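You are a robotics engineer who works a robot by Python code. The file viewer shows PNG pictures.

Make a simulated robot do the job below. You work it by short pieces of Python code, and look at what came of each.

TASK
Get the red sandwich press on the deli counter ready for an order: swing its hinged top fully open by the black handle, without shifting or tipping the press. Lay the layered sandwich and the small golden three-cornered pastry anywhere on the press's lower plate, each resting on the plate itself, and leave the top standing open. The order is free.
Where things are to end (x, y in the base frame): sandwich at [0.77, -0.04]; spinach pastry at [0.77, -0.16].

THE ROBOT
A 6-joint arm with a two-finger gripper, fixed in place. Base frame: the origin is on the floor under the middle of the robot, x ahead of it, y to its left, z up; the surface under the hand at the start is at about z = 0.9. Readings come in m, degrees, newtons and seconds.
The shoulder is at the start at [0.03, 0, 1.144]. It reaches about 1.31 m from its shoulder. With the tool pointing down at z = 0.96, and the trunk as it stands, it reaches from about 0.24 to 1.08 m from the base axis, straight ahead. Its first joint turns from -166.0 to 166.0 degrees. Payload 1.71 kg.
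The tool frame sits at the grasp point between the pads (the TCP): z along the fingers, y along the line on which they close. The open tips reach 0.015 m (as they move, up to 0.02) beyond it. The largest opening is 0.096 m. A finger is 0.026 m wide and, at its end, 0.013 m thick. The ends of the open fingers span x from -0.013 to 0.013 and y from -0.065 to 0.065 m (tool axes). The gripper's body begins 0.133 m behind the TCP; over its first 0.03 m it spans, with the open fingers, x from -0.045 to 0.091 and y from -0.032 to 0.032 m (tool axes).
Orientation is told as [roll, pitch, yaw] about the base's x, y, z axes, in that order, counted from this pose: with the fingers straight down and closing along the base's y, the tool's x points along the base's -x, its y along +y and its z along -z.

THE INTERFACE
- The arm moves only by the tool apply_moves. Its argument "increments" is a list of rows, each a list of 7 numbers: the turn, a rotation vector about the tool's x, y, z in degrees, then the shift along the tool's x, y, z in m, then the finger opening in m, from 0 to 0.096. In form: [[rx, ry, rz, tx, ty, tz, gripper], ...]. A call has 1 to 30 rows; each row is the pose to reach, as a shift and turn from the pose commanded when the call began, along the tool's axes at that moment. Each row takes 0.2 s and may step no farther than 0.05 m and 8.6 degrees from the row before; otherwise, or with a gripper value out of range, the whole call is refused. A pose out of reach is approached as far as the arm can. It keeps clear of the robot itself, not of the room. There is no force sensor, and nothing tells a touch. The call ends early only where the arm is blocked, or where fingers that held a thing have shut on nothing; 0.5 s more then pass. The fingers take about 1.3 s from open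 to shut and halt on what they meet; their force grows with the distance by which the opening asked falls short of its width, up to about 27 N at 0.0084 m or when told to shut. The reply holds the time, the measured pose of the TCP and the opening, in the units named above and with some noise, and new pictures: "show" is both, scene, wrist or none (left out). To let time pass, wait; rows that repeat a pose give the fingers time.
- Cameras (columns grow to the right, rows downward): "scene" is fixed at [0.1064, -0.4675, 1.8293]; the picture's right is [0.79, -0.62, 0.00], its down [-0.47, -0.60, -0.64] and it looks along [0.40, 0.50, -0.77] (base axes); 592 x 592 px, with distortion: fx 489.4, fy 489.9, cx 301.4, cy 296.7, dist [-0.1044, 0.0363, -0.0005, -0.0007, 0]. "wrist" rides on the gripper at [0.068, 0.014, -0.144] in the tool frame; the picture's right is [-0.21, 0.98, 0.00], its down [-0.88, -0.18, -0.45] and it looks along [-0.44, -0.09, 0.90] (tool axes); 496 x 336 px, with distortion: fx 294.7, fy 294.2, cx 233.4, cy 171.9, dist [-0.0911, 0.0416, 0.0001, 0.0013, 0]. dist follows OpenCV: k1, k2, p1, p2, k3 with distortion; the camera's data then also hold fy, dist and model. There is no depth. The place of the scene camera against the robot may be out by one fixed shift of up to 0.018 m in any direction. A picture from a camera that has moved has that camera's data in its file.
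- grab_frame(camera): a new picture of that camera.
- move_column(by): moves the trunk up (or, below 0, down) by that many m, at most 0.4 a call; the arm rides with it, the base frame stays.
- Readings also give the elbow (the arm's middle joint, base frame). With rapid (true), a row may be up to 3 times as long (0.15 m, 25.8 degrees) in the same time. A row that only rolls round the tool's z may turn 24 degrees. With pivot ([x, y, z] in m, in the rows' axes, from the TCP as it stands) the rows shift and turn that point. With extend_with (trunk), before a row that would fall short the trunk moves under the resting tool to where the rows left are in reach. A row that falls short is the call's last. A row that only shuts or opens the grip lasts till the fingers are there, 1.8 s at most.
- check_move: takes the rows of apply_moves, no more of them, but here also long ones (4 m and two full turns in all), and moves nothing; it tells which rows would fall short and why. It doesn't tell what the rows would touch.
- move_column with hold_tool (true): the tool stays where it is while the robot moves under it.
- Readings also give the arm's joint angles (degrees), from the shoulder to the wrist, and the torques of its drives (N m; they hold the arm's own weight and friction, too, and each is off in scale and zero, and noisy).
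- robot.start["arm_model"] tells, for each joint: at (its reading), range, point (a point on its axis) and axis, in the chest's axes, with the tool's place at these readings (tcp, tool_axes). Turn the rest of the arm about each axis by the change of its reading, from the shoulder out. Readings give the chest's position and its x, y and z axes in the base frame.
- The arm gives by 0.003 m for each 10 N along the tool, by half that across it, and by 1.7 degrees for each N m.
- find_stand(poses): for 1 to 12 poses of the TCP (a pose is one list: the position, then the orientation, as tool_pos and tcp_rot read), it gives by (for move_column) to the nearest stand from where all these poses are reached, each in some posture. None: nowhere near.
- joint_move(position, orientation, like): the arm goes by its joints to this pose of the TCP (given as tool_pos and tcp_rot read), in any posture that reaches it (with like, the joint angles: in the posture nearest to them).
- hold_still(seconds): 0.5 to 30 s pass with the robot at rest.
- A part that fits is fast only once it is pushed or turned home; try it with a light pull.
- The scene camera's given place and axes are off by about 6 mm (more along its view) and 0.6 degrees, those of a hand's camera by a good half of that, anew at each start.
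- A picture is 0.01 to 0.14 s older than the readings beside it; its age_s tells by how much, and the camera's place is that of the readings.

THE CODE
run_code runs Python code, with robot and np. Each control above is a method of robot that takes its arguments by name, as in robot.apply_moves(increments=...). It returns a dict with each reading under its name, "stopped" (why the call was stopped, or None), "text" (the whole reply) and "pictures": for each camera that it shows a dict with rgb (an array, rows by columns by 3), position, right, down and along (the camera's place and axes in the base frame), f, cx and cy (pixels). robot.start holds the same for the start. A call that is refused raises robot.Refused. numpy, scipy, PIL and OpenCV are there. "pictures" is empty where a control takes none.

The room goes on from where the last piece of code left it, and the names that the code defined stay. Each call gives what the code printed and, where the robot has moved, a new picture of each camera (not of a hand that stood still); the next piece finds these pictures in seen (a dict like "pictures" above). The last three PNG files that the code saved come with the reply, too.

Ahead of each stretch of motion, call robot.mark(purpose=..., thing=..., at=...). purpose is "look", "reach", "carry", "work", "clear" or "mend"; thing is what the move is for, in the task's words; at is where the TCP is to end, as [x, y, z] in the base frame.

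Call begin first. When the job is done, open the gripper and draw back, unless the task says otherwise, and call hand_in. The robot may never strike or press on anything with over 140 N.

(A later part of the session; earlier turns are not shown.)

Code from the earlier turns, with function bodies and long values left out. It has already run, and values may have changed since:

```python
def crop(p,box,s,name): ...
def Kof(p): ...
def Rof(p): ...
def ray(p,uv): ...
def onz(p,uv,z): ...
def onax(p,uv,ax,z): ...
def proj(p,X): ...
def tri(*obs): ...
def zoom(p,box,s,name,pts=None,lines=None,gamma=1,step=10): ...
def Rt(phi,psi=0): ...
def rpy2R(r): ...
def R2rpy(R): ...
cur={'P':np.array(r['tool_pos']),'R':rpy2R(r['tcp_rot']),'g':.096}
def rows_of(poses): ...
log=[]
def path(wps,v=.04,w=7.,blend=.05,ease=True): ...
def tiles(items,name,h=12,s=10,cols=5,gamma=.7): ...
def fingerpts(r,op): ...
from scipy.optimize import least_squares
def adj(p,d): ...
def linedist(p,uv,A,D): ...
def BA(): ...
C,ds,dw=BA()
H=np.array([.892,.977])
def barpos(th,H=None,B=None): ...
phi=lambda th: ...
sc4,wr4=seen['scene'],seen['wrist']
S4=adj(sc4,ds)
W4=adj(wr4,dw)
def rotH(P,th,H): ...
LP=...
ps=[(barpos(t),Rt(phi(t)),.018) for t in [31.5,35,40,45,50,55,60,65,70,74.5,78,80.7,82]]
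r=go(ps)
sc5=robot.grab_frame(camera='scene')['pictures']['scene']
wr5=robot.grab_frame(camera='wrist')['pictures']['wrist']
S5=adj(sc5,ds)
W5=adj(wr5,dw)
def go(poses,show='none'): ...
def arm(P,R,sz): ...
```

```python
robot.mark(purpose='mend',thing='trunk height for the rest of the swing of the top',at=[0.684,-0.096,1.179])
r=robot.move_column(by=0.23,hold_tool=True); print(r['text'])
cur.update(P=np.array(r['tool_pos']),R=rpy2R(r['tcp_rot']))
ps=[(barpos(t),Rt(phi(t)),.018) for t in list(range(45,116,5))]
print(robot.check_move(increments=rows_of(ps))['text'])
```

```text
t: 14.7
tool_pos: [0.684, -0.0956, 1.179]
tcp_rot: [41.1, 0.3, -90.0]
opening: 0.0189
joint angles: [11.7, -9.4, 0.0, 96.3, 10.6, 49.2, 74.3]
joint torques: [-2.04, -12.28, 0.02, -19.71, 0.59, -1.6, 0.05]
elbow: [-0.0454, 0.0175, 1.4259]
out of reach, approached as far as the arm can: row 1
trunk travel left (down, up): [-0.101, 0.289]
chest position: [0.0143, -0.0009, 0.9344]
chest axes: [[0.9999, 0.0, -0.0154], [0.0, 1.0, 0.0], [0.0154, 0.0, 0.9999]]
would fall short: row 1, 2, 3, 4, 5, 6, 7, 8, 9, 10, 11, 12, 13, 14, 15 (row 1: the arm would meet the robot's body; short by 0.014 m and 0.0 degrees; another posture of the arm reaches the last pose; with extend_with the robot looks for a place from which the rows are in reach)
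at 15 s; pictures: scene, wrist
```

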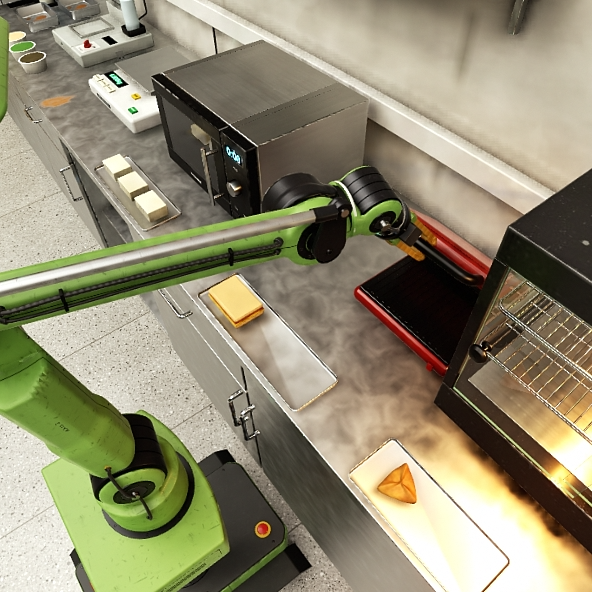

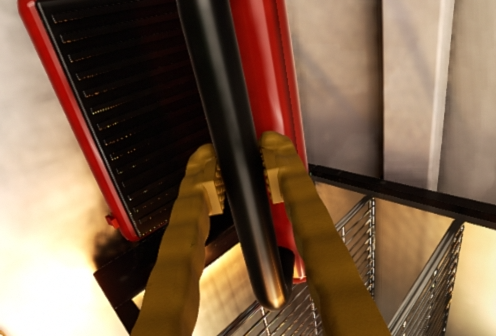

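```python
def chk(poses): return robot.check_move(increments=rows_of(poses))['text']
for d in [(0,0,0),(0,0,-.003),(0,0,-.01),(0,0,-.05),(0,0,-.23),(0,0,.01),(0,0,.03),(.01,0,0),(.05,0,0),(-.03,0,0),(0,.03,0),(0,-.03,0),(.05,0,-.05)]:
    print(d,chk([(cur['P']+d,cur['R'],.018)]))
for t,f in[(42,46),(42,40),(44,40),(46,35),(42,55)]: print(t,f,arm(barpos(t),Rt(f),.935),chk([(barpos(t),Rt(f),.018)]))
dz=np.array([0,0,.23])
print(chk([(cur['P']-dz,cur['R'],.018)]+[(barpos(t)-dz,Rt(phi(t)),.018) for t in range(45,116,5)]))
```

```text
(0, 0, 0) every row is in reach
(0, 0, -0.003) every row is in reach
(0, 0, -0.01) would fall short: row 1 (row 1: the arm would meet the robot's body; short by 0.01 m and 0.0 degrees; the last pose is in reach with the trunk moved by -0.05 m; with extend_with the robot looks for a place from which the rows are in reach)
(0, 0, -0.05) would fall short: row 1 (row 1: the arm would meet the robot's body; short by 0.049 m and 0.0 degrees; the last pose is in reach with the trunk moved by -0.1 m; with extend_with the robot looks for a place from which the rows are in reach)
(0, 0, -0.23) would fall short: row 1 (row 1: the arm would meet the robot's body; short by 0.229 m and 0.0 degrees; another posture of the arm reaches the last pose; with extend_with the robot looks for a place from which the rows are in reach)
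(0, 0, 0.01) every row is in reach
(0, 0, 0.03) every row is in reach
(0.01, 0, 0) would fall short: row 1 (row 1: the arm would meet the robot's body; short by 0.01 m and 0.0 degrees; the last pose is in reach with the trunk moved by 0.2 m; with extend_with the robot looks for a place from which the rows are in reach)
(0.05, 0, 0) would fall short: row 1 (row 1: the arm would meet the robot's body; short by 0.05 m and 0.0 degrees; another posture of the arm reaches the last pose; with extend_with the robot looks for a place from which the rows are in reach)
(-0.03, 0, 0) every row is in reach
(0, 0.03, 0) every row is in reach
(0, -0.03, 0) would fall short: row 1 (row 1: the arm would meet the robot's body; short by 0.03 m and 0.0 degrees; the last pose is in reach with the trunk moved by 0.2 m; with extend_with the robot looks for a place from which the rows are in reach)
(0.05, 0, -0.05) would fall short: row 1 (row 1: the arm would meet the robot's body; short by 0.07 m and 0.0 degrees; another posture of the arm reaches the last pose; with extend_with the robot looks for a place from which the rows are in reach)
42 46 [ 11. -10.  96.  12.  41.] every row is in reach
42 40 [ 12. -12.  98.  16.  34.] every row is in reach
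44 40 [ 12. -11.  98.  16.  34.] every row is in reach
46 35 [ 12. -11.  98.  20.  29.] every row is in reach
42 55 [11. -7. 94.  8. 51.] would fall short: row 1 (row 1: the arm would meet the robot's body; short by 0.002 m and 6.0 degrees; the last pose is in reach with the trunk moved by 0.15 m; with extend_with the robot looks for a place from which the rows are in reach)
would fall short: row 1, 2, 3, 4, 5, 6, 7, 8, 9, 10, 11, 12, 13, 14, 15, 16 (row 1: the arm would meet the robot's body; short by 0.229 m and 0.0 degrees; another posture of the arm reaches the last pose; with extend_with the robot looks for a place from which the rows are in reach)
at 15 s; pictures: scene, wrist
```

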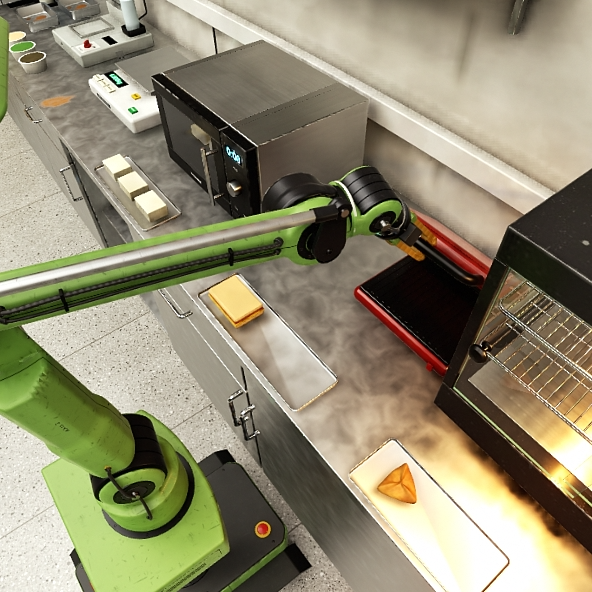

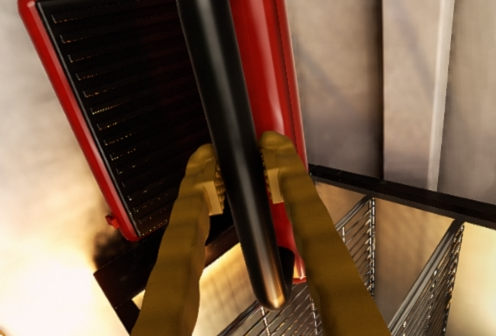

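```python
def fkW(j1,j2,j3,sz=.935):
    a,b,c=np.radians([j1,j2,j3]); h=.496*np.sin(b)+.579*np.sin(c); return np.array([.0275+h*np.cos(a),-.001-h*np.sin(a),sz+.496*np.cos(b)+.579*np.cos(c)])
def pj(j1,j2,j3,R=None):
    R=Rt(70) if R is None else R; return (fkW(j1,j2,j3)+.252*R[:,2],R,.018)
for j1 in(-30,-15,0,5,11,20,35):
    for j3 in(85,96,110,125):
        print(j1,j3,chk([pj(11,-14,96),pj(j1,-14,j3)]+[pj(j1,j2,j3) for j2 in range(-12,13,2)])[:150])
```

```text
-30 85 every row is in reach
-30 96 every row is in reach
-30 110 every row is in reach
-30 125 every row is in reach
-15 85 every row is in reach
-15 96 every row is in reach
-15 110 every row is in reach
-15 125 every row is in reach
0 85 every row is in reach
0 96 every row is in reach
0 110 every row is in reach
0 125 every row is in reach
5 85 every row is in reach
5 96 every row is in reach
5 110 every row is in reach
5 125 every row is in reach
11 85 would fall short: row 5, 6, 7, 8, 9, 10, 11, 12, 13, 14, 15 (row 5: the arm would meet the robot's body; short by 0.006 m and 0.0 degrees; another pos
11 96 would fall short: row 5, 6, 7, 8, 9, 10, 11, 12, 13, 14, 15 (row 5: the arm would meet the robot's body; short by 0.009 m and 0.0 degrees; another pos
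11 110 would fall short: row 4, 5, 6, 7, 8, 9, 10, 11, 12, 13, 14, 15 (row 4: the arm would meet the robot's body; short by 0.003 m and 0.0 degrees; another 
11 125 would fall short: row 2, 3, 4, 5, 6, 7, 8, 9, 10, 11, 12, 13, 14, 15 (row 2: the arm would meet the robot's body; short by 0.012 m and 0.0 degrees; an
20 85 would fall short: row 4, 5, 6, 7, 8, 9, 10, 11, 12, 13, 14, 15 (row 4: the arm would meet the robot's body; short by 0.016 m and 0.0 degrees; another 
20 96 would fall short: row 4, 5, 6, 7, 8, 9, 10, 11, 12, 13, 14, 15 (row 4: the arm would meet the robot's body; short by 0.019 m and 0.0 degrees; another 
20 110 would fall short: row 3, 4, 5, 6, 7, 8, 9, 10, 11, 12, 13, 14, 15 (row 3: the arm would meet the robot's body; short by 0.013 m and 0.0 degrees; anoth
20 125 would fall short: row 2, 3, 4, 5, 6, 7, 8, 9, 10, 11, 12, 13, 14, 15 (row 2: the arm would meet the robot's body; short by 0.046 m and 0.0 degrees; an
35 85 would fall short: row 2, 3, 4, 5, 6, 7, 8, 9, 10, 11, 12, 13, 14, 15 (row 2: the arm would meet the robot's body; short by 0.006 m and 0.0 degrees; an
35 96 would fall short: row 2, 3, 4, 5, 6, 7, 8, 9, 10, 11, 12, 13, 14, 15 (row 2: the arm would meet the robot's body; short by 0.015 m and 0.0 degrees; an
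35 110 would fall short: row 2, 3, 4, 5, 6, 7, 8, 9, 10, 11, 12, 13, 14, 15 (row 2: the arm would meet the robot's body; short by 0.037 m and 0.0 degrees; an
35 125 would fall short: row 2, 3, 4, 5, 6, 7, 8, 9, 10, 11, 12, 13, 14, 15 (row 2: the arm would meet the robot's body; short by 0.072 m and 0.0 degrees; an
at 15 s; pictures: scene, wrist
```

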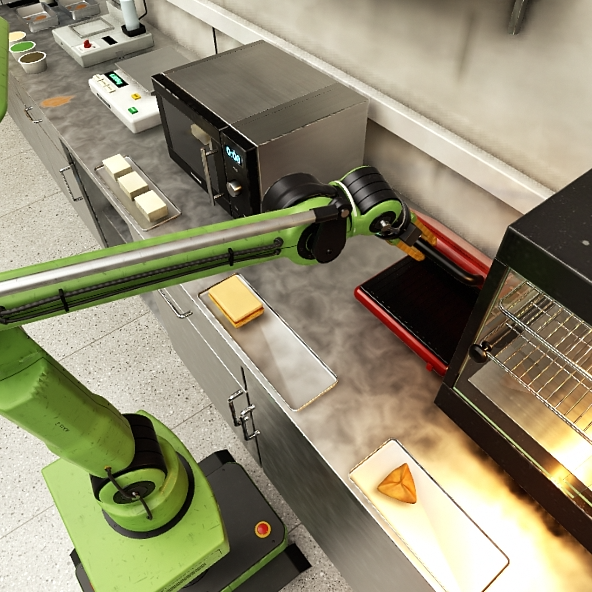

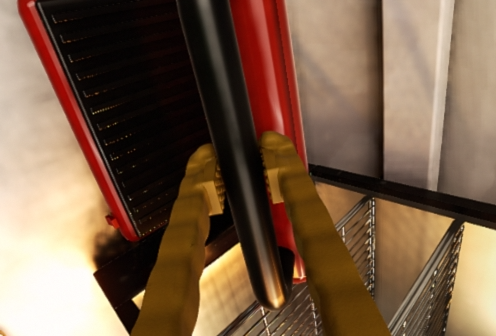

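```python
for psi in(6,8,10,12,15):
    ths=[43,44.5,47,50.5,55,60,65,70,74.5,78,80.7,82,90,100,110,115]
    ps=[(barpos(t),Rt(phi(t),psi*min(1,(i+1)/4)),.018) for i,t in enumerate(ths)]
    print(psi,[arm(p[0],p[1],.935)[:3].tolist() for p in ps[:6]],chk(ps)[:260])
Rd=Rt(90)
pre=ps[:14]
later=[(barpos(100)-.06*Rt(58,15)[:,2],Rt(58,15),.04),([.7,-.03,1.25],Rt(70,8),.09),([.422,.2,1.03],Rd,.09),([.422,.2,.925],Rd,.09),([.422,.2,1.03],Rd,.09),([.77,-.04,1.04],Rd,.09),([.77,-.04,.98],Rd,.09),([.77,-.04,1.06],Rd,.09),([.6,-.1,1.06],Rd,.09),([.45,-.2,1.05],Rd,.09),([.43,-.345,1.02],Rd,.09),([.43,-.345,.92],Rd,.09)]
print([arm(p[0],p[1],.935).tolist() for p in later]); print(chk(pre+later))
```

```text
6 [[10.0, -9.0, 95.0], [9.0, -8.0, 95.0], [9.0, -7.0, 94.0], [8.0, -5.0, 93.0], [7.0, -3.0, 92.0], [7.0, -0.0, 90.0]] every row is in reach
8 [[10.0, -9.0, 95.0], [9.0, -8.0, 95.0], [8.0, -7.0, 94.0], [7.0, -5.0, 93.0], [6.0, -3.0, 92.0], [6.0, -0.0, 90.0]] every row is in reach
10 [[10.0, -9.0, 95.0], [8.0, -8.0, 95.0], [7.0, -7.0, 94.0], [6.0, -5.0, 93.0], [5.0, -3.0, 92.0], [5.0, -0.0, 90.0]] every row is in reach
12 [[10.0, -9.0, 95.0], [8.0, -8.0, 95.0], [6.0, -7.0, 94.0], [5.0, -5.0, 93.0], [5.0, -3.0, 92.0], [4.0, -0.0, 91.0]] every row is in reach
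15 [[9.0, -9.0, 95.0], [7.0, -8.0, 95.0], [5.0, -7.0, 94.0], [3.0, -5.0, 94.0], [3.0, -3.0, 92.0], [3.0, -0.0, 91.0]] every row is in reach
[[1.0, 24.0, 77.0, -15.0, 71.0], [-1.0, 1.0, 85.0, -8.0, 76.0], [-27.0, -14.0, 103.0, -0.0, 77.0], [-27.0, -9.0, 115.0, -0.0, 65.0], [-27.0, -14.0, 103.0, -0.0, 77.0], [3.0, 21.0, 101.0, 0.0, 79.0], [3.0, 22.0, 106.0, 0.0, 74.0], [3.0, 20.0, 99.0, 0.0, 81.0], [10.0, 2.0, 102.0, 0.0, 78.0], [25.0, -12.0, 102.0, 0.0, 78.0], [41.0, -3.0, 106.0, 0.0, 74.0], [41.0, 1.0, 117.0, 0.0, 63.0]]
would fall short: row 24, 25, 26 (row 24: the arm would meet the robot's body; short by 0.133 m and 0.0 degrees; another posture of the arm reaches the last pose; with extend_with the robot looks for a place from which the rows are in reach)
at 15 s; pictures: scene, wrist
```

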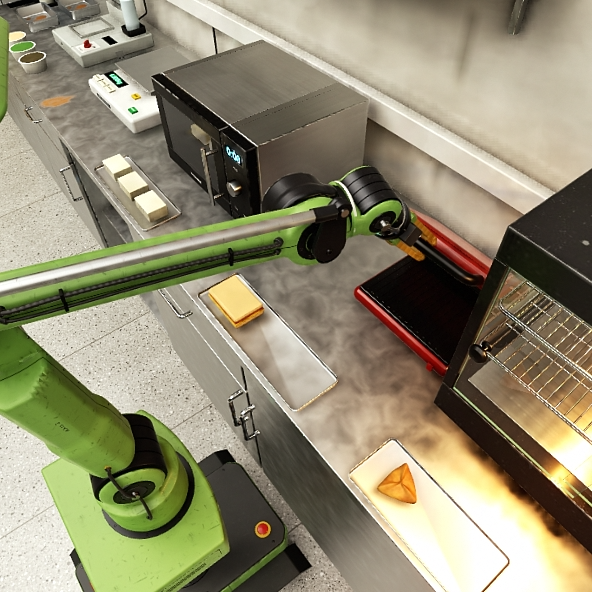

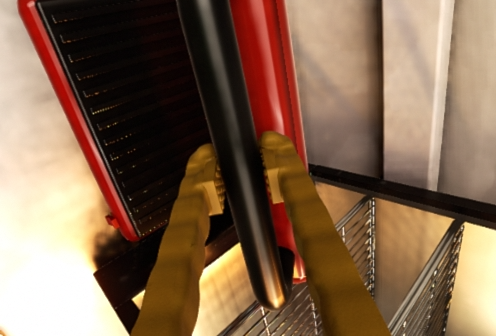

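```python
robot.mark(purpose='work',thing='hinged top of the sandwich press, by its black handle',at=[0.96,-0.097,1.26])
cur['P']=cur['P']+[.001,-.0008,-.0003]
ths=[43,44.5,47,50.5,55,60,65,70,74.5,78,80.7,82]
ps=[(barpos(t),Rt(phi(t),10*min(1,(i+1)/4)),.018) for i,t in enumerate(ths)]
r=go(ps); r6=r
def snap(): return adj(robot.grab_frame(camera='scene')['pictures']['scene'],ds),adj(robot.grab_frame(camera='wrist')['pictures']['wrist'],dw)
def showlid(th):
    S_,W_=snap()
    zoom(S_,(345,110,565,385),4.2,'a.png',gamma=.6,pts=[rotH(p,th,H) for p in LP+[[0.6643,0.0341,1.0143]]]+[[0.6475,-0.2098,0.9266]])
    zoom(W_,(0,0,496,336),2.6,'b.png',gamma=.5,step=20,pts=fingerpts(r,.021),lines=[[np.array(r['tool_pos'])+[0,t,0]+s*.0107*cur['R'][:,1] for t in np.linspace(-.1,.08,10)] for s in(-1,1)])
    return S_,W_
S6,W6=showlid(82)
```

```text
t: 17.5
tool_pos: [0.8602, -0.095, 1.2653]
tcp_rot: [35.6, -8.4, -95.7]
opening: 0.0189
joint angles: [4.5, 12.6, 0.0, 82.9, -9.3, 53.7, 91.6]
joint torques: [-0.34, -28.44, -0.41, -17.82, -0.1, -0.51, -0.14]
joints allow a turn about the tool's z of: [80.0, -260.0]
cmd [ 0.8612 -0.0973  1.2643] [ 35.2926  -8.1898 -95.7579] err [-0.001   0.0023  0.001 ]
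at 17 s; pictures: scene, wrist, a.png, b.png
```

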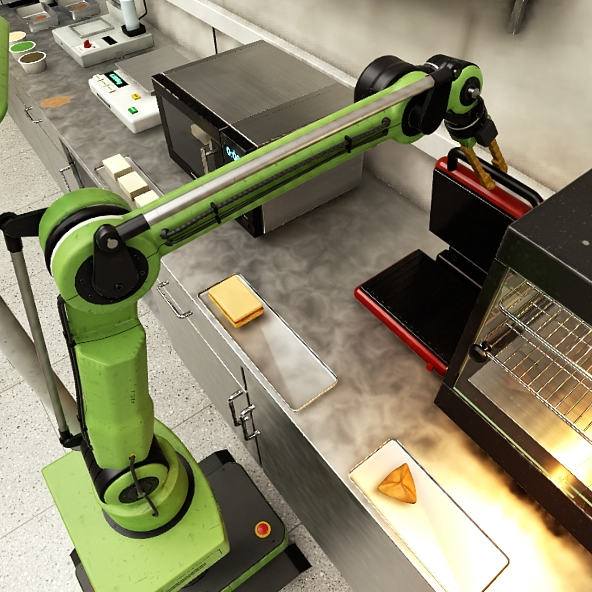

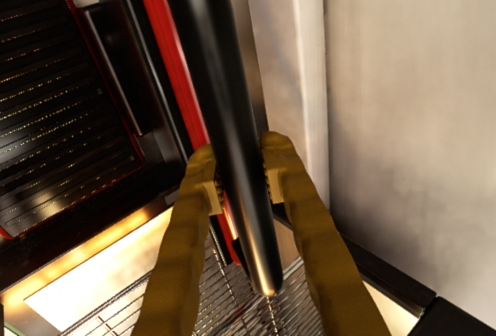

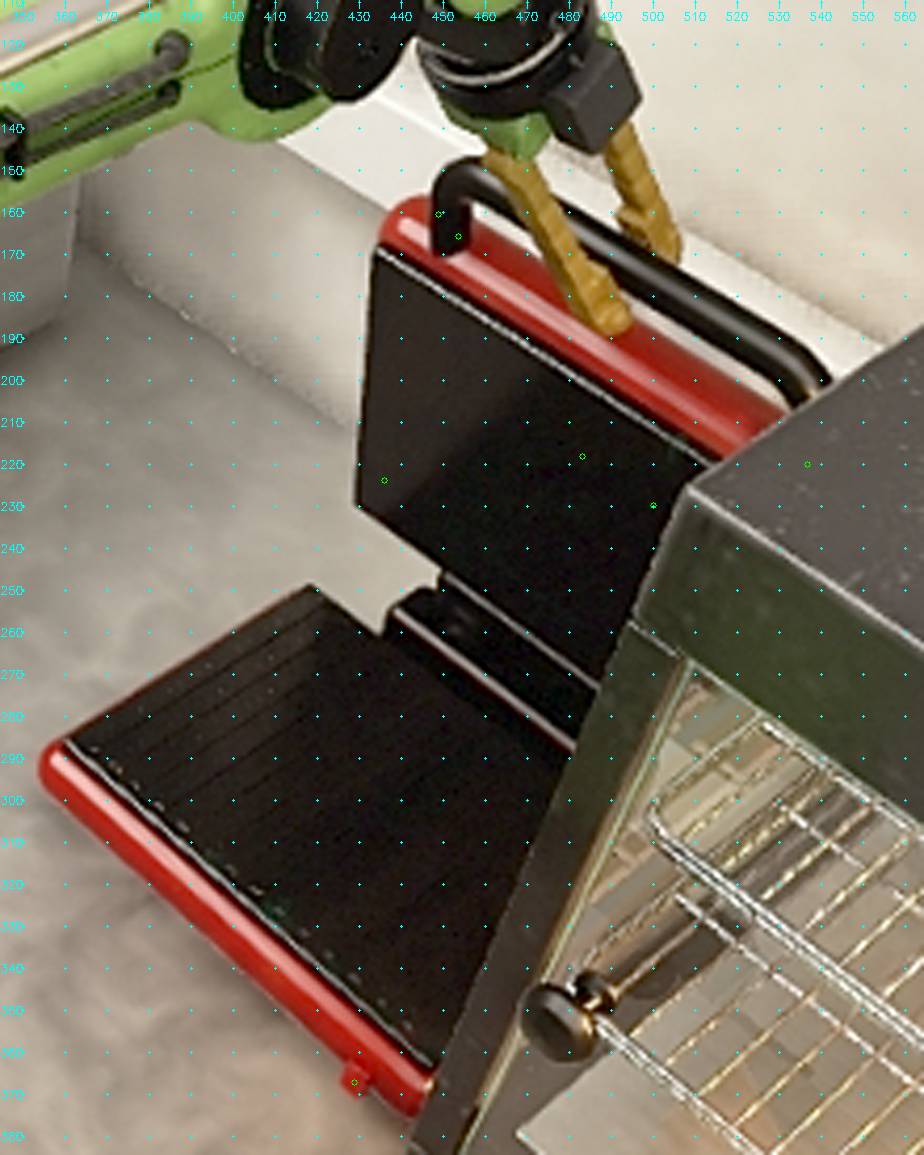

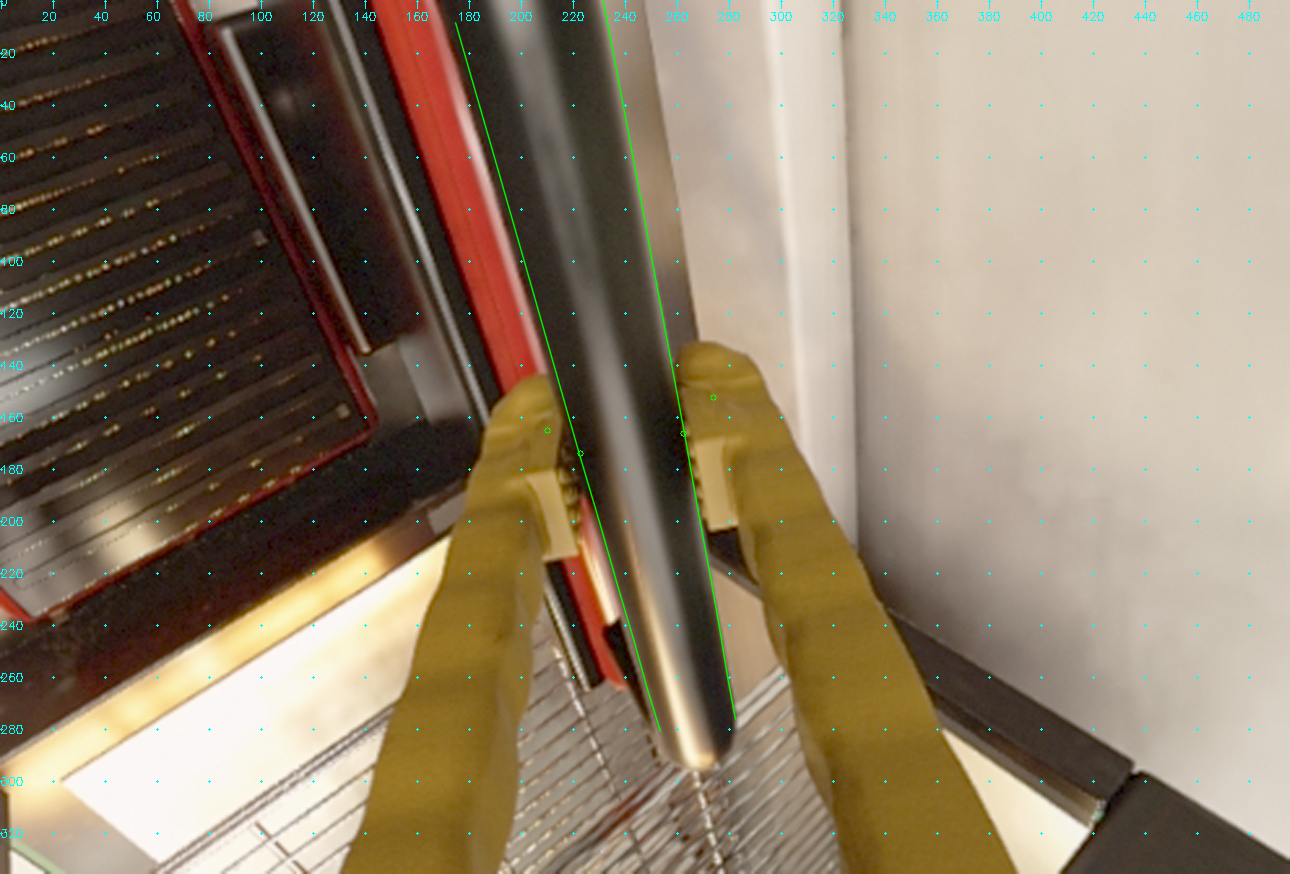

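```python
S0=C['s']
print('foot',[onz(S0,uv,.903) for uv in[(420,208),(400,193)]],[onz(C['w0'],uv,.903) for uv in[(300,276),(180,293)]])
def yline(*obs):
    s=least_squares(lambda x:[linedist(p,uv,np.array([x[0],0,x[1]]),np.array([0,1.,0])) for p,uv in obs],[1,1.1]); return s.x,s.fun
print('rail lower front',yline((S0,(450,166)),(W5,(383,100)),(W4,(418,100)),(C['w2'],(437,100))))
print('rail top back',yline((S0,(480,154)),(W6,(326,100))))
print('rail top front',yline((S0,(480,160)),(W6,(305,100)),(W5,(440,100)),(W4,(474,100))))
print('plate back',yline((S6,(425,254)),(W6,(98,72))),'plate front',yline((S6,(400,323)),(W5,(77,100)),(W4,(128,100)),(C['w3'],(260,100))))
print('plate FL',tri((S6,(359.5,285.5)),(W5,(38,3))),'FR',tri((W5,(141,236)),(W6,(12,236))))
```

```text
foot [array([1.0384, 0.1779, 0.903 ]), array([1.0412, 0.2618, 0.903 ])] [array([1.0506, 0.3268, 0.903 ]), array([ 1.0431, -0.0623,  0.903 ])]
rail lower front (array([1.0159, 1.102 ]), array([ 0.0005, -0.0011,  0.0004,  0.0002]))
rail top back (array([1.211 , 1.0379]), array([ 0., -0.]))
rail top front (array([1.0086, 1.1717]), array([-0.0029,  0.0016,  0.0035, -0.0023]))
plate back (array([0.8701, 0.9504]), array([0., 0.])) plate front (array([0.6648, 0.9563]), array([-0.0014, -0.001 ,  0.0022,  0.0002]))
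plate FL (array([0.6644, 0.0336, 0.9596]), [0.001, 0.001]) FR (array([ 0.669 , -0.2372,  0.9531]), [0.001, 0.001])
at 17 s; pictures: none, as the robot has not moved
```

```python
def far(t,g,f=None):
    R=Rt(phi(t) if f is None else f,10); return (barpos(t)-max(0,g-.021)/2*R[:,1],R,g)
ps=[far(t,g,f) for t,g,f in[(83.5,.018,55.5),(86,.023,56.2),(88.5,.031,57),(91,.039,58),(93.5,.047,59),(95.5,.054,59.7),(97,.054,60)]]
r=go(ps)
S7,W7=showlid(97)
```

```text
t: 19.1
tool_pos: [0.92, -0.0964, 1.2548]
tcp_rot: [30.8, -8.7, -94.9]
opening: 0.0536
joint angles: [4.0, 22.5, 0.0, 79.2, -9.4, 58.6, 91.3]
joint torques: [-0.75, -33.74, -0.19, -16.27, -0.11, -0.02, -0.07]
joints allow a turn about the tool's z of: [80.0, -260.0]
cmd [ 0.9223 -0.0973  1.2542] [ 30.3813  -8.6492 -95.0384] err [-0.0023  0.0009  0.0006]
at 19 s; pictures: scene, wrist, a.png, b.png
```

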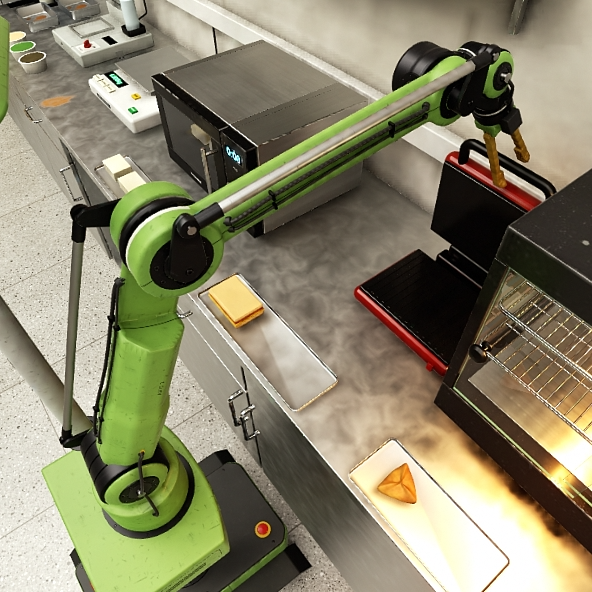

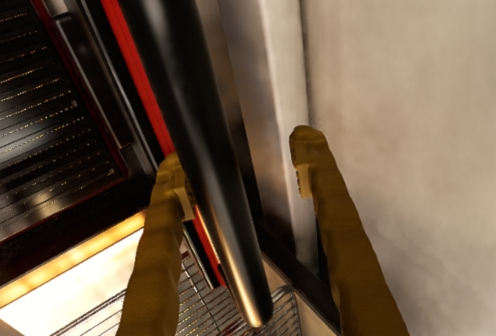

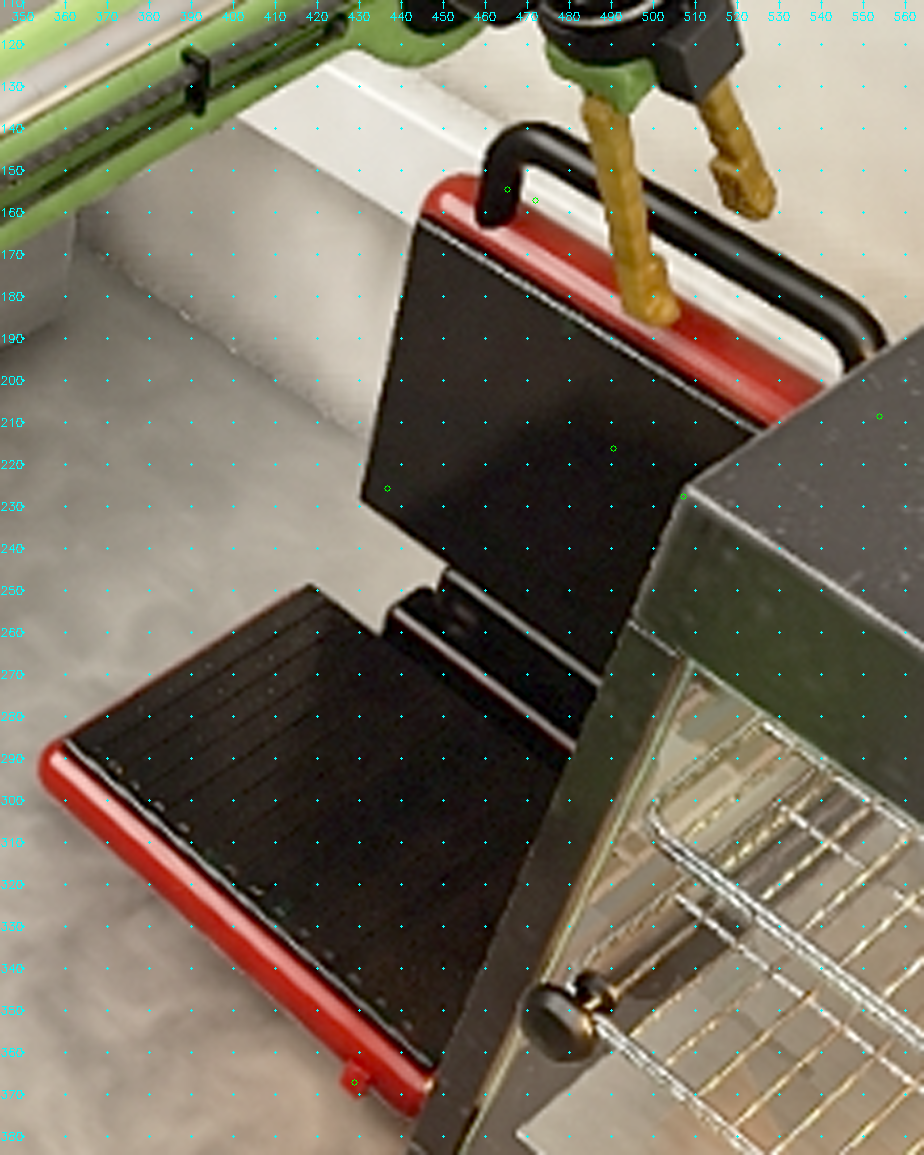

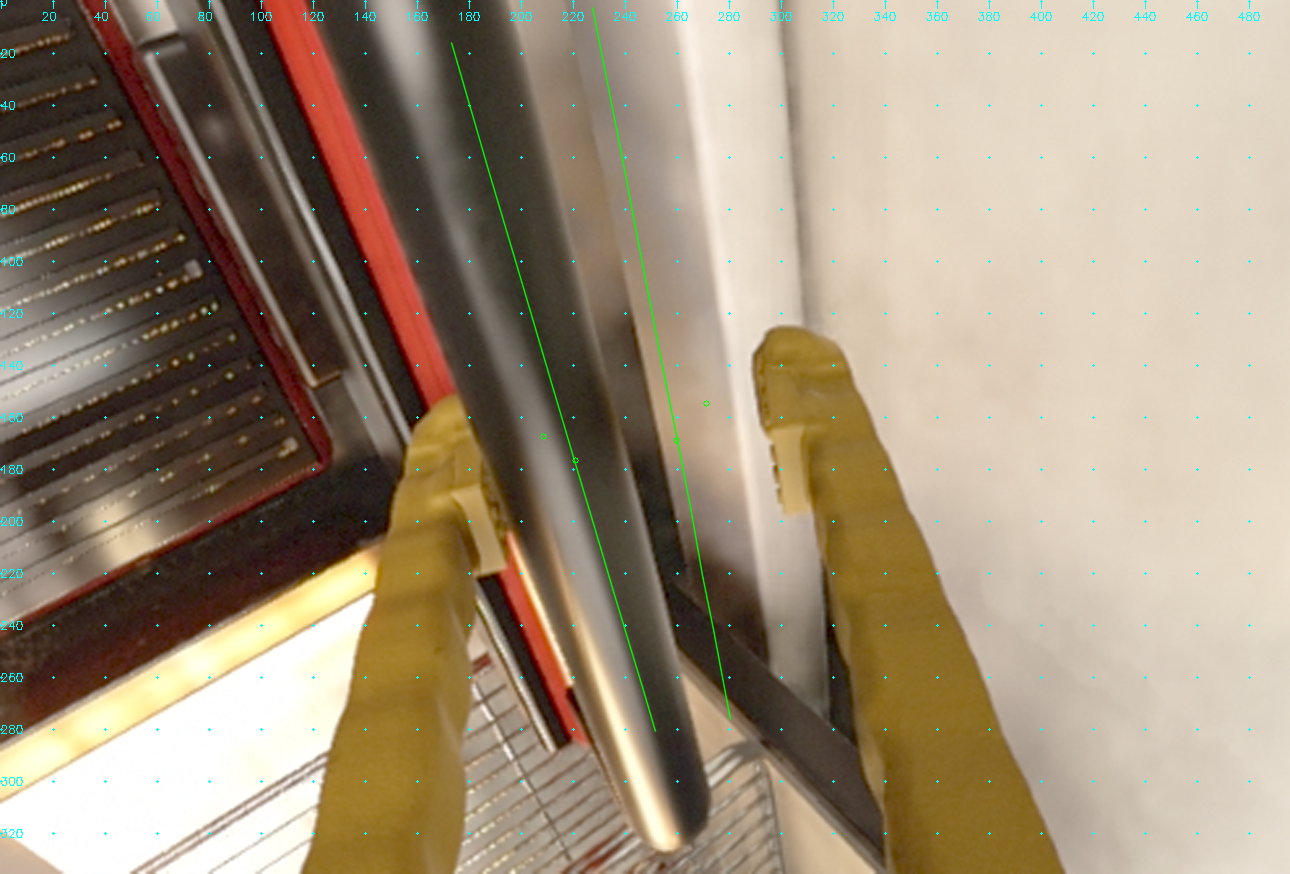

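```python
r7=r
def fitbar(obs,x0,rad=.0107):
    s=least_squares(lambda x:[(linedist(p,uv,np.array([x[0],-.1,x[1]]),np.array([0,1.,0]))-sg*rad)*w for p,uv,sg,w in obs],x0); return s.x,s.fun
def angle(b): 
    d=np.array(b)-H; d0=np.array([.6021,.9855])-H
    return np.degrees(np.arctan2(d[1],-d[0])-np.arctan2(d0[1],-d0[0])),np.linalg.norm(d),np.linalg.norm(d0)
zoom(S7,(450,125,560,205),10,'a.png',gamma=.5)
zoom(W7,(150,130,290,260),8,'b.png',gamma=.4)
for p,uv in[(W7,(137.5,40)),(W7,(204,40)),(W7,(200,200)),(W7,(247.5,200))]: print(linedist(p,uv,np.array([.903,-.1,1.266]),np.array([0,1.,0])))
```

```text
-0.012272618825090774
0.009355921830616825
-0.011016477520459332
0.010933608051776282
at 19 s; pictures: a.png, b.png
```

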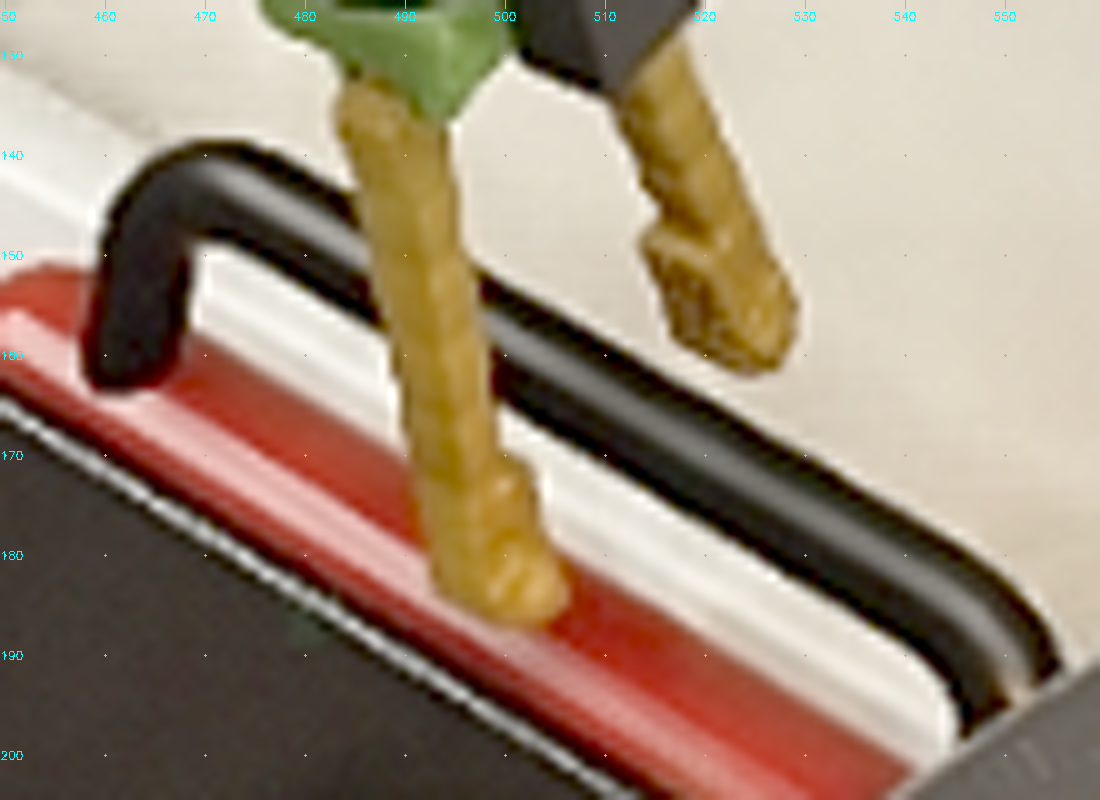

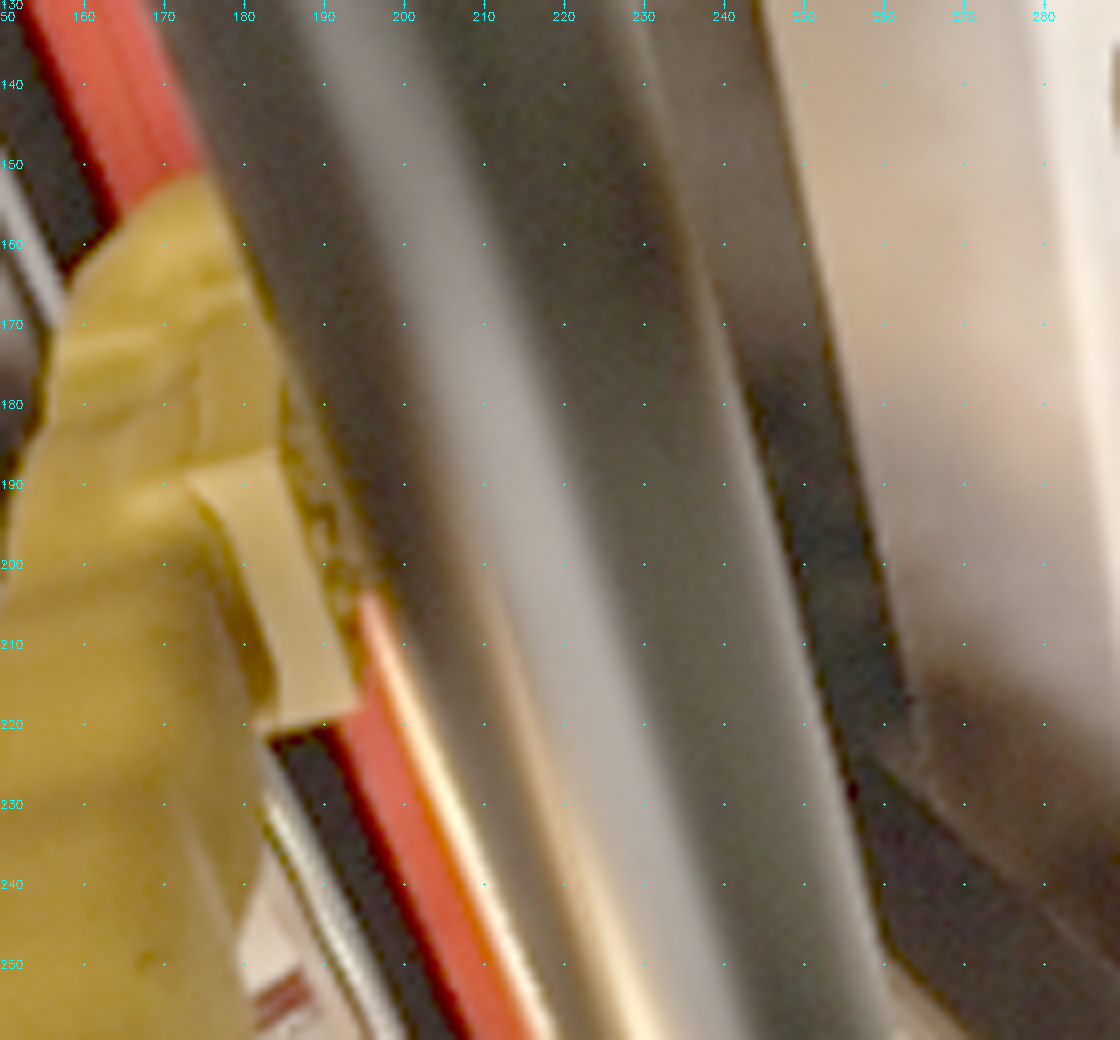

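```python
def rep(obs,r,x0):
    b,f=fitbar(obs,x0); R=rpy2R(r['tcp_rot']); P=np.array(r['tool_pos'])
    q=R.T@(np.array([b[0],P[1],b[1]])-P); a=R.T@np.array([0,1.,0]); q=q-a*q[0]/a[0]
    print('bar',b,'res',f,'angle,rad',angle(b),'in tool',q); return b
b7=rep([(W7,(137.5,40),-1,3),(W7,(204,40),1,3),(W7,(171,140),-1,3),(W7,(197,200),-1,3),(W7,(247.7,200),1,3),(S7,(520,164.3),1,1),(S7,(520,176.2),-1,1)],r7,[.9,1.26])
b6=rep([(W6,(178.5,40),-1,3),(W6,(239,40),1,3),(W6,(204,120),-1,3),(W6,(254,120),1,3),(S6,(520,181.5),1,1),(S6,(520,193.5),-1,1)],r6,[.86,1.26])
for l in log: print(l['tool_pos'],l['joint angles'],l['joint torques'])
```

```text
bar [0.8989 1.2741] res [ 0.0016 -0.0031 -0.0019  0.0015  0.0015 -0.0009  0.0021] angle,rad (np.float64(89.64300703157896), np.float64(0.29721866897163535), np.float64(0.29002458516477536)) in tool [ 0.     -0.0084 -0.0278]
bar [0.8546 1.2734] res [-0.0008 -0.0006  0.0015 -0.0006 -0.0011  0.0025] angle,rad (np.float64(81.12903129304998), np.float64(0.2987510951345886), np.float64(0.29002458516477536)) in tool [ 0.      0.0001 -0.01  ]
[0.5031, 0.0203, 1.0974] [-4.2, -35.3, 0.0, 98.9, -4.5, 41.3, 95.9] [-1.06, 1.46, -0.29, -19.81, -0.08, -0.97, -0.02]
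[0.6029, -0.0976, 0.986] [14.7, -11.4, 0.0, 124.6, 16.4, 43.2, 68.1] [-0.2, -10.96, -0.75, -16.37, 0.29, -0.76, 0.0]
[0.6021, -0.0969, 0.9868] [14.7, -11.5, 0.0, 124.6, 16.3, 43.3, 68.2] [-1.32, -7.33, -0.79, -18.47, 0.47, -2.01, 0.03]
[0.6447, -0.0963, 1.1307] [12.8, -13.7, 0.0, 102.2, 12.1, 47.3, 72.4] [-1.63, -8.83, 0.1, -20.06, 0.5, -1.93, 0.0]
[0.684, -0.0957, 1.1792] [11.7, -9.3, 0.0, 96.2, 10.5, 49.3, 74.4] [-1.47, -12.71, -0.4, -19.51, 0.59, -1.62, 0.05]
[0.8602, -0.095, 1.2653] [4.5, 12.6, 0.0, 82.9, -9.3, 53.7, 91.6] [-0.34, -28.44, -0.41, -17.82, -0.1, -0.51, -0.14]
[0.92, -0.0964, 1.2548] [4.0, 22.5, 0.0, 79.2, -9.4, 58.6, 91.3] [-0.75, -33.74, -0.19, -16.27, -0.11, -0.02, -0.07]
at 19 s; pictures: none, as the robot has not moved
```

```python
H=np.array([.897,.979]); B0=np.array([.6021,.9855]); print(angle(b7),angle(b6))
OFF=np.array([.0017,0,-.0008])
def near(t,g,dzb=-.005,yb=None,f=60):
    R=Rt(f,10); yb=-(g-.0205)/2 if yb is None else yb
    return (barpos(t)-yb*R[:,1]-dzb*R[:,2]+OFF,R,g)
ps=[near(89.1,.048,-.018,-.008),near(89.1,.038,-.008,-.0065),near(89.6,.031,-.005),near(90.3,.031),near(91,.031)]
print(np.round(rows_of(ps),4))
r=go(ps)
S8,W8=showlid(91)
```

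```text
(np.float64(89.09832862828695), np.float64(0.2951453594024455), np.float64(0.29497162575407154)) (np.float64(80.54195786913682), np.float64(0.2974384113430502), np.float64(0.29497162575407154))
[[ 0.      0.      0.     -0.0047 -0.0014 -0.0089  0.048 ]
 [ 0.      0.      0.     -0.0047 -0.0029 -0.0189  0.038 ]
 [ 0.      0.      0.     -0.0045 -0.0019 -0.0206  0.031 ]
 [ 0.      0.      0.     -0.0042  0.0012 -0.0187  0.031 ]
 [ 0.      0.      0.     -0.0039  0.0042 -0.0169  0.031 ]]
t: 20.6
tool_pos: [0.9161, -0.0984, 1.2721]
tcp_rot: [30.5, -8.7, -95.0]
opening: 0.0313
joint angles: [4.2, 22.5, 0.0, 77.0, -9.3, 58.8, 91.1]
joint torques: [-0.97, -33.62, -0.73, -19.09, -0.44, -0.55, 0.01]
joints allow a turn about the tool's z of: [80.0, -260.0]
cmd [ 0.9174 -0.0982  1.2713] [ 30.3813  -8.6492 -95.0384] err [-0.0013 -0.0002  0.0008]
at 21 s; pictures: scene, wrist, a.png, b.png
```

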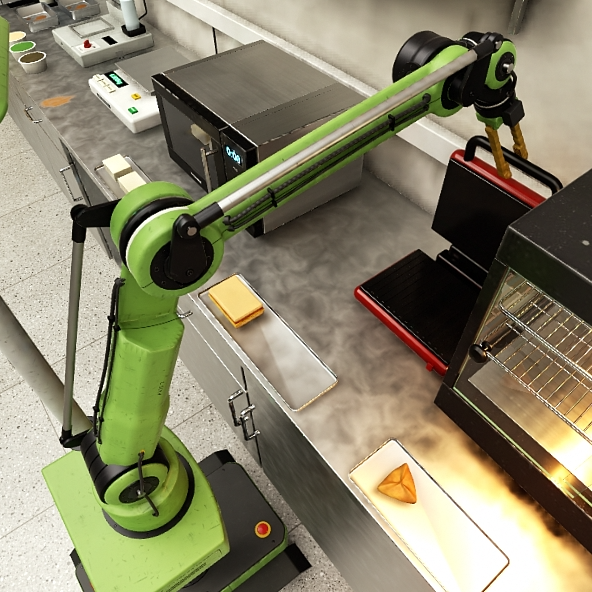

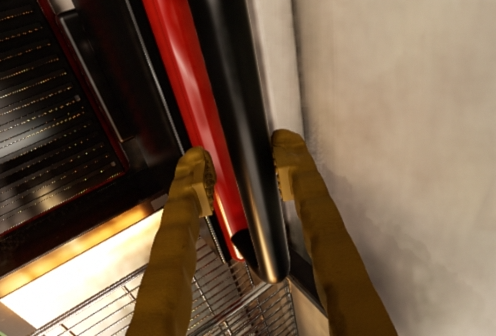

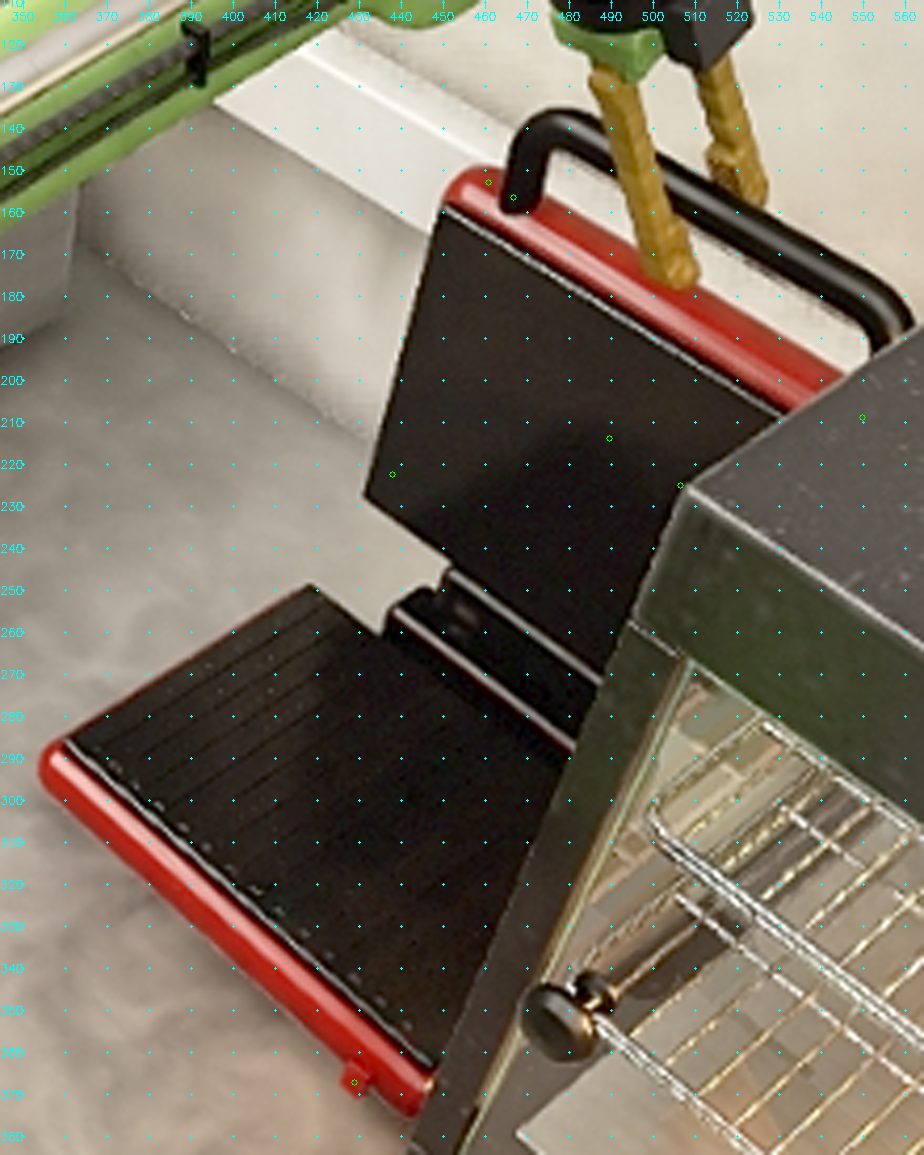

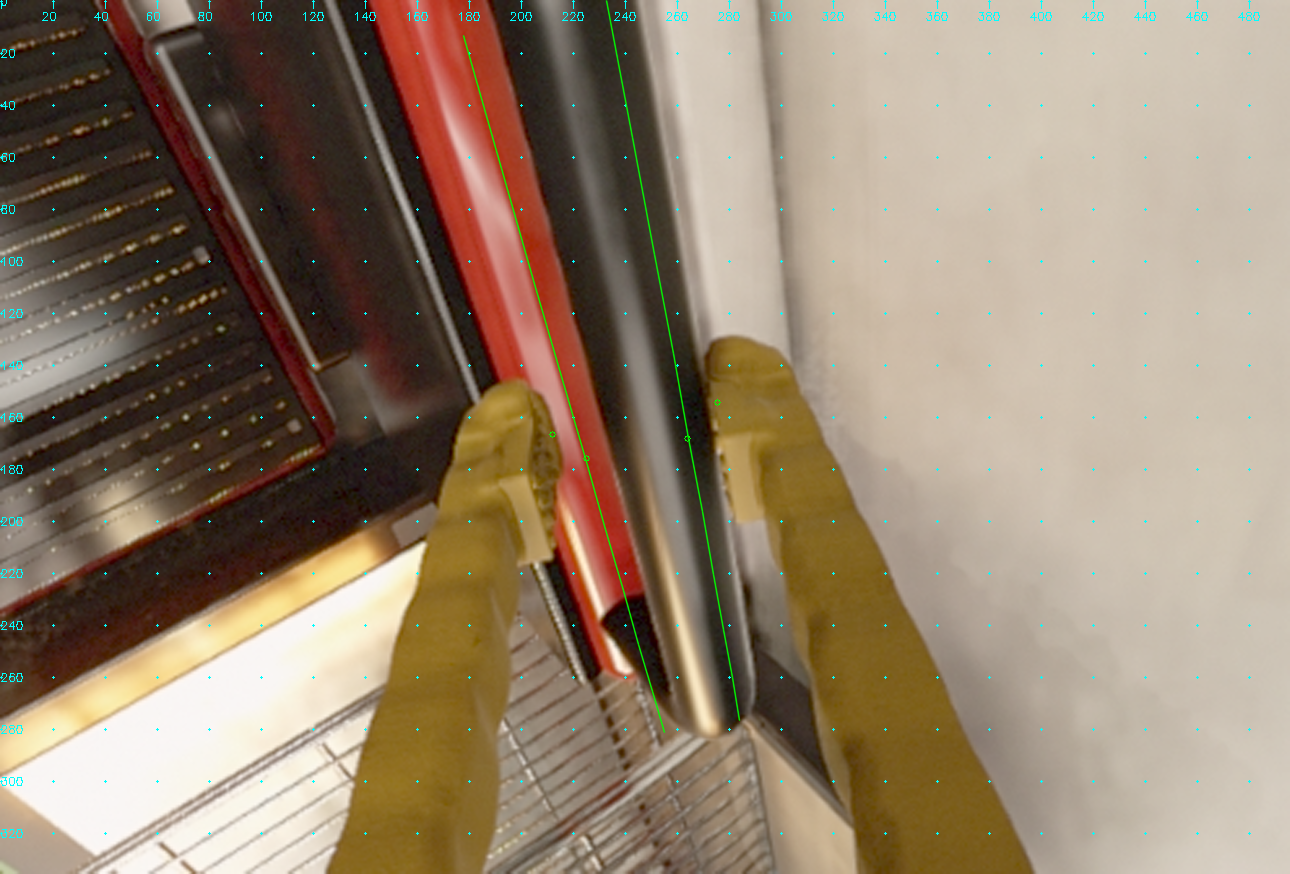

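```python
r8=r
b8=rep([(W8,(199,40),-1,3),(W8,(250.5,40),1,3),(W8,(221,120),-1,3),(W8,(267,120),1,3),(W8,(240,200),-1,3)],r8,[.92,1.27])
def far(t,g,dzb=0,f=60): return near(t,g,dzb,(g-.0205)/2,f)
ps=[far(t,g,0,f) for t,g,f in[(94.2,.035,60),(95.5,.040,60.5),(97,.045,61),(98.5,.05,61.5),(100,.054,62),(101.2,.054,62.5),(102,.054,62.5)]]
print(np.round(rows_of(ps),4))
r=go(ps); r9=r
S9,W9=showlid(102)
```

```text
bar [0.9221 1.2715] res [ 0.0001 -0.0022  0.0016  0.002  -0.0015] angle,rad (np.float64(93.64364538046654), np.float64(0.29359931694600594), np.float64(0.29497162575407154)) in tool [0.     0.0049 0.0036]
[[ 0.      0.      0.      0.0016  0.0012  0.004   0.035 ]
 [ 0.4924 -0.     -0.0868  0.0023  0.0041  0.0078  0.04  ]
 [ 0.9848 -0.     -0.1736  0.0031  0.0077  0.0123  0.045 ]
 [ 1.4772 -0.     -0.2605  0.0039  0.0112  0.017   0.05  ]
 [ 1.9696 -0.     -0.3473  0.0047  0.0151  0.0217  0.054 ]
 [ 2.462  -0.     -0.4341  0.0054  0.0197  0.0256  0.054 ]
 [ 2.462  -0.     -0.4341  0.0059  0.0227  0.0284  0.054 ]]
t: 22.4
tool_pos: [0.9506, -0.0955, 1.2575]
tcp_rot: [28.3, -9.1, -95.0]
opening: 0.0544
joint angles: [3.7, 28.3, 0.0, 75.3, -9.9, 61.0, 91.5]
joint torques: [-1.26, -37.96, -0.23, -16.34, 0.05, 0.49, -0.14]
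joints allow a turn about the tool's z of: [80.0, -260.0]
cmd [ 0.9515 -0.0973  1.2576] [ 27.8608  -8.8604 -94.6547] err [-0.0009  0.0018 -0.0001]
at 22 s; pictures: scene, wrist, a.png, b.png
```

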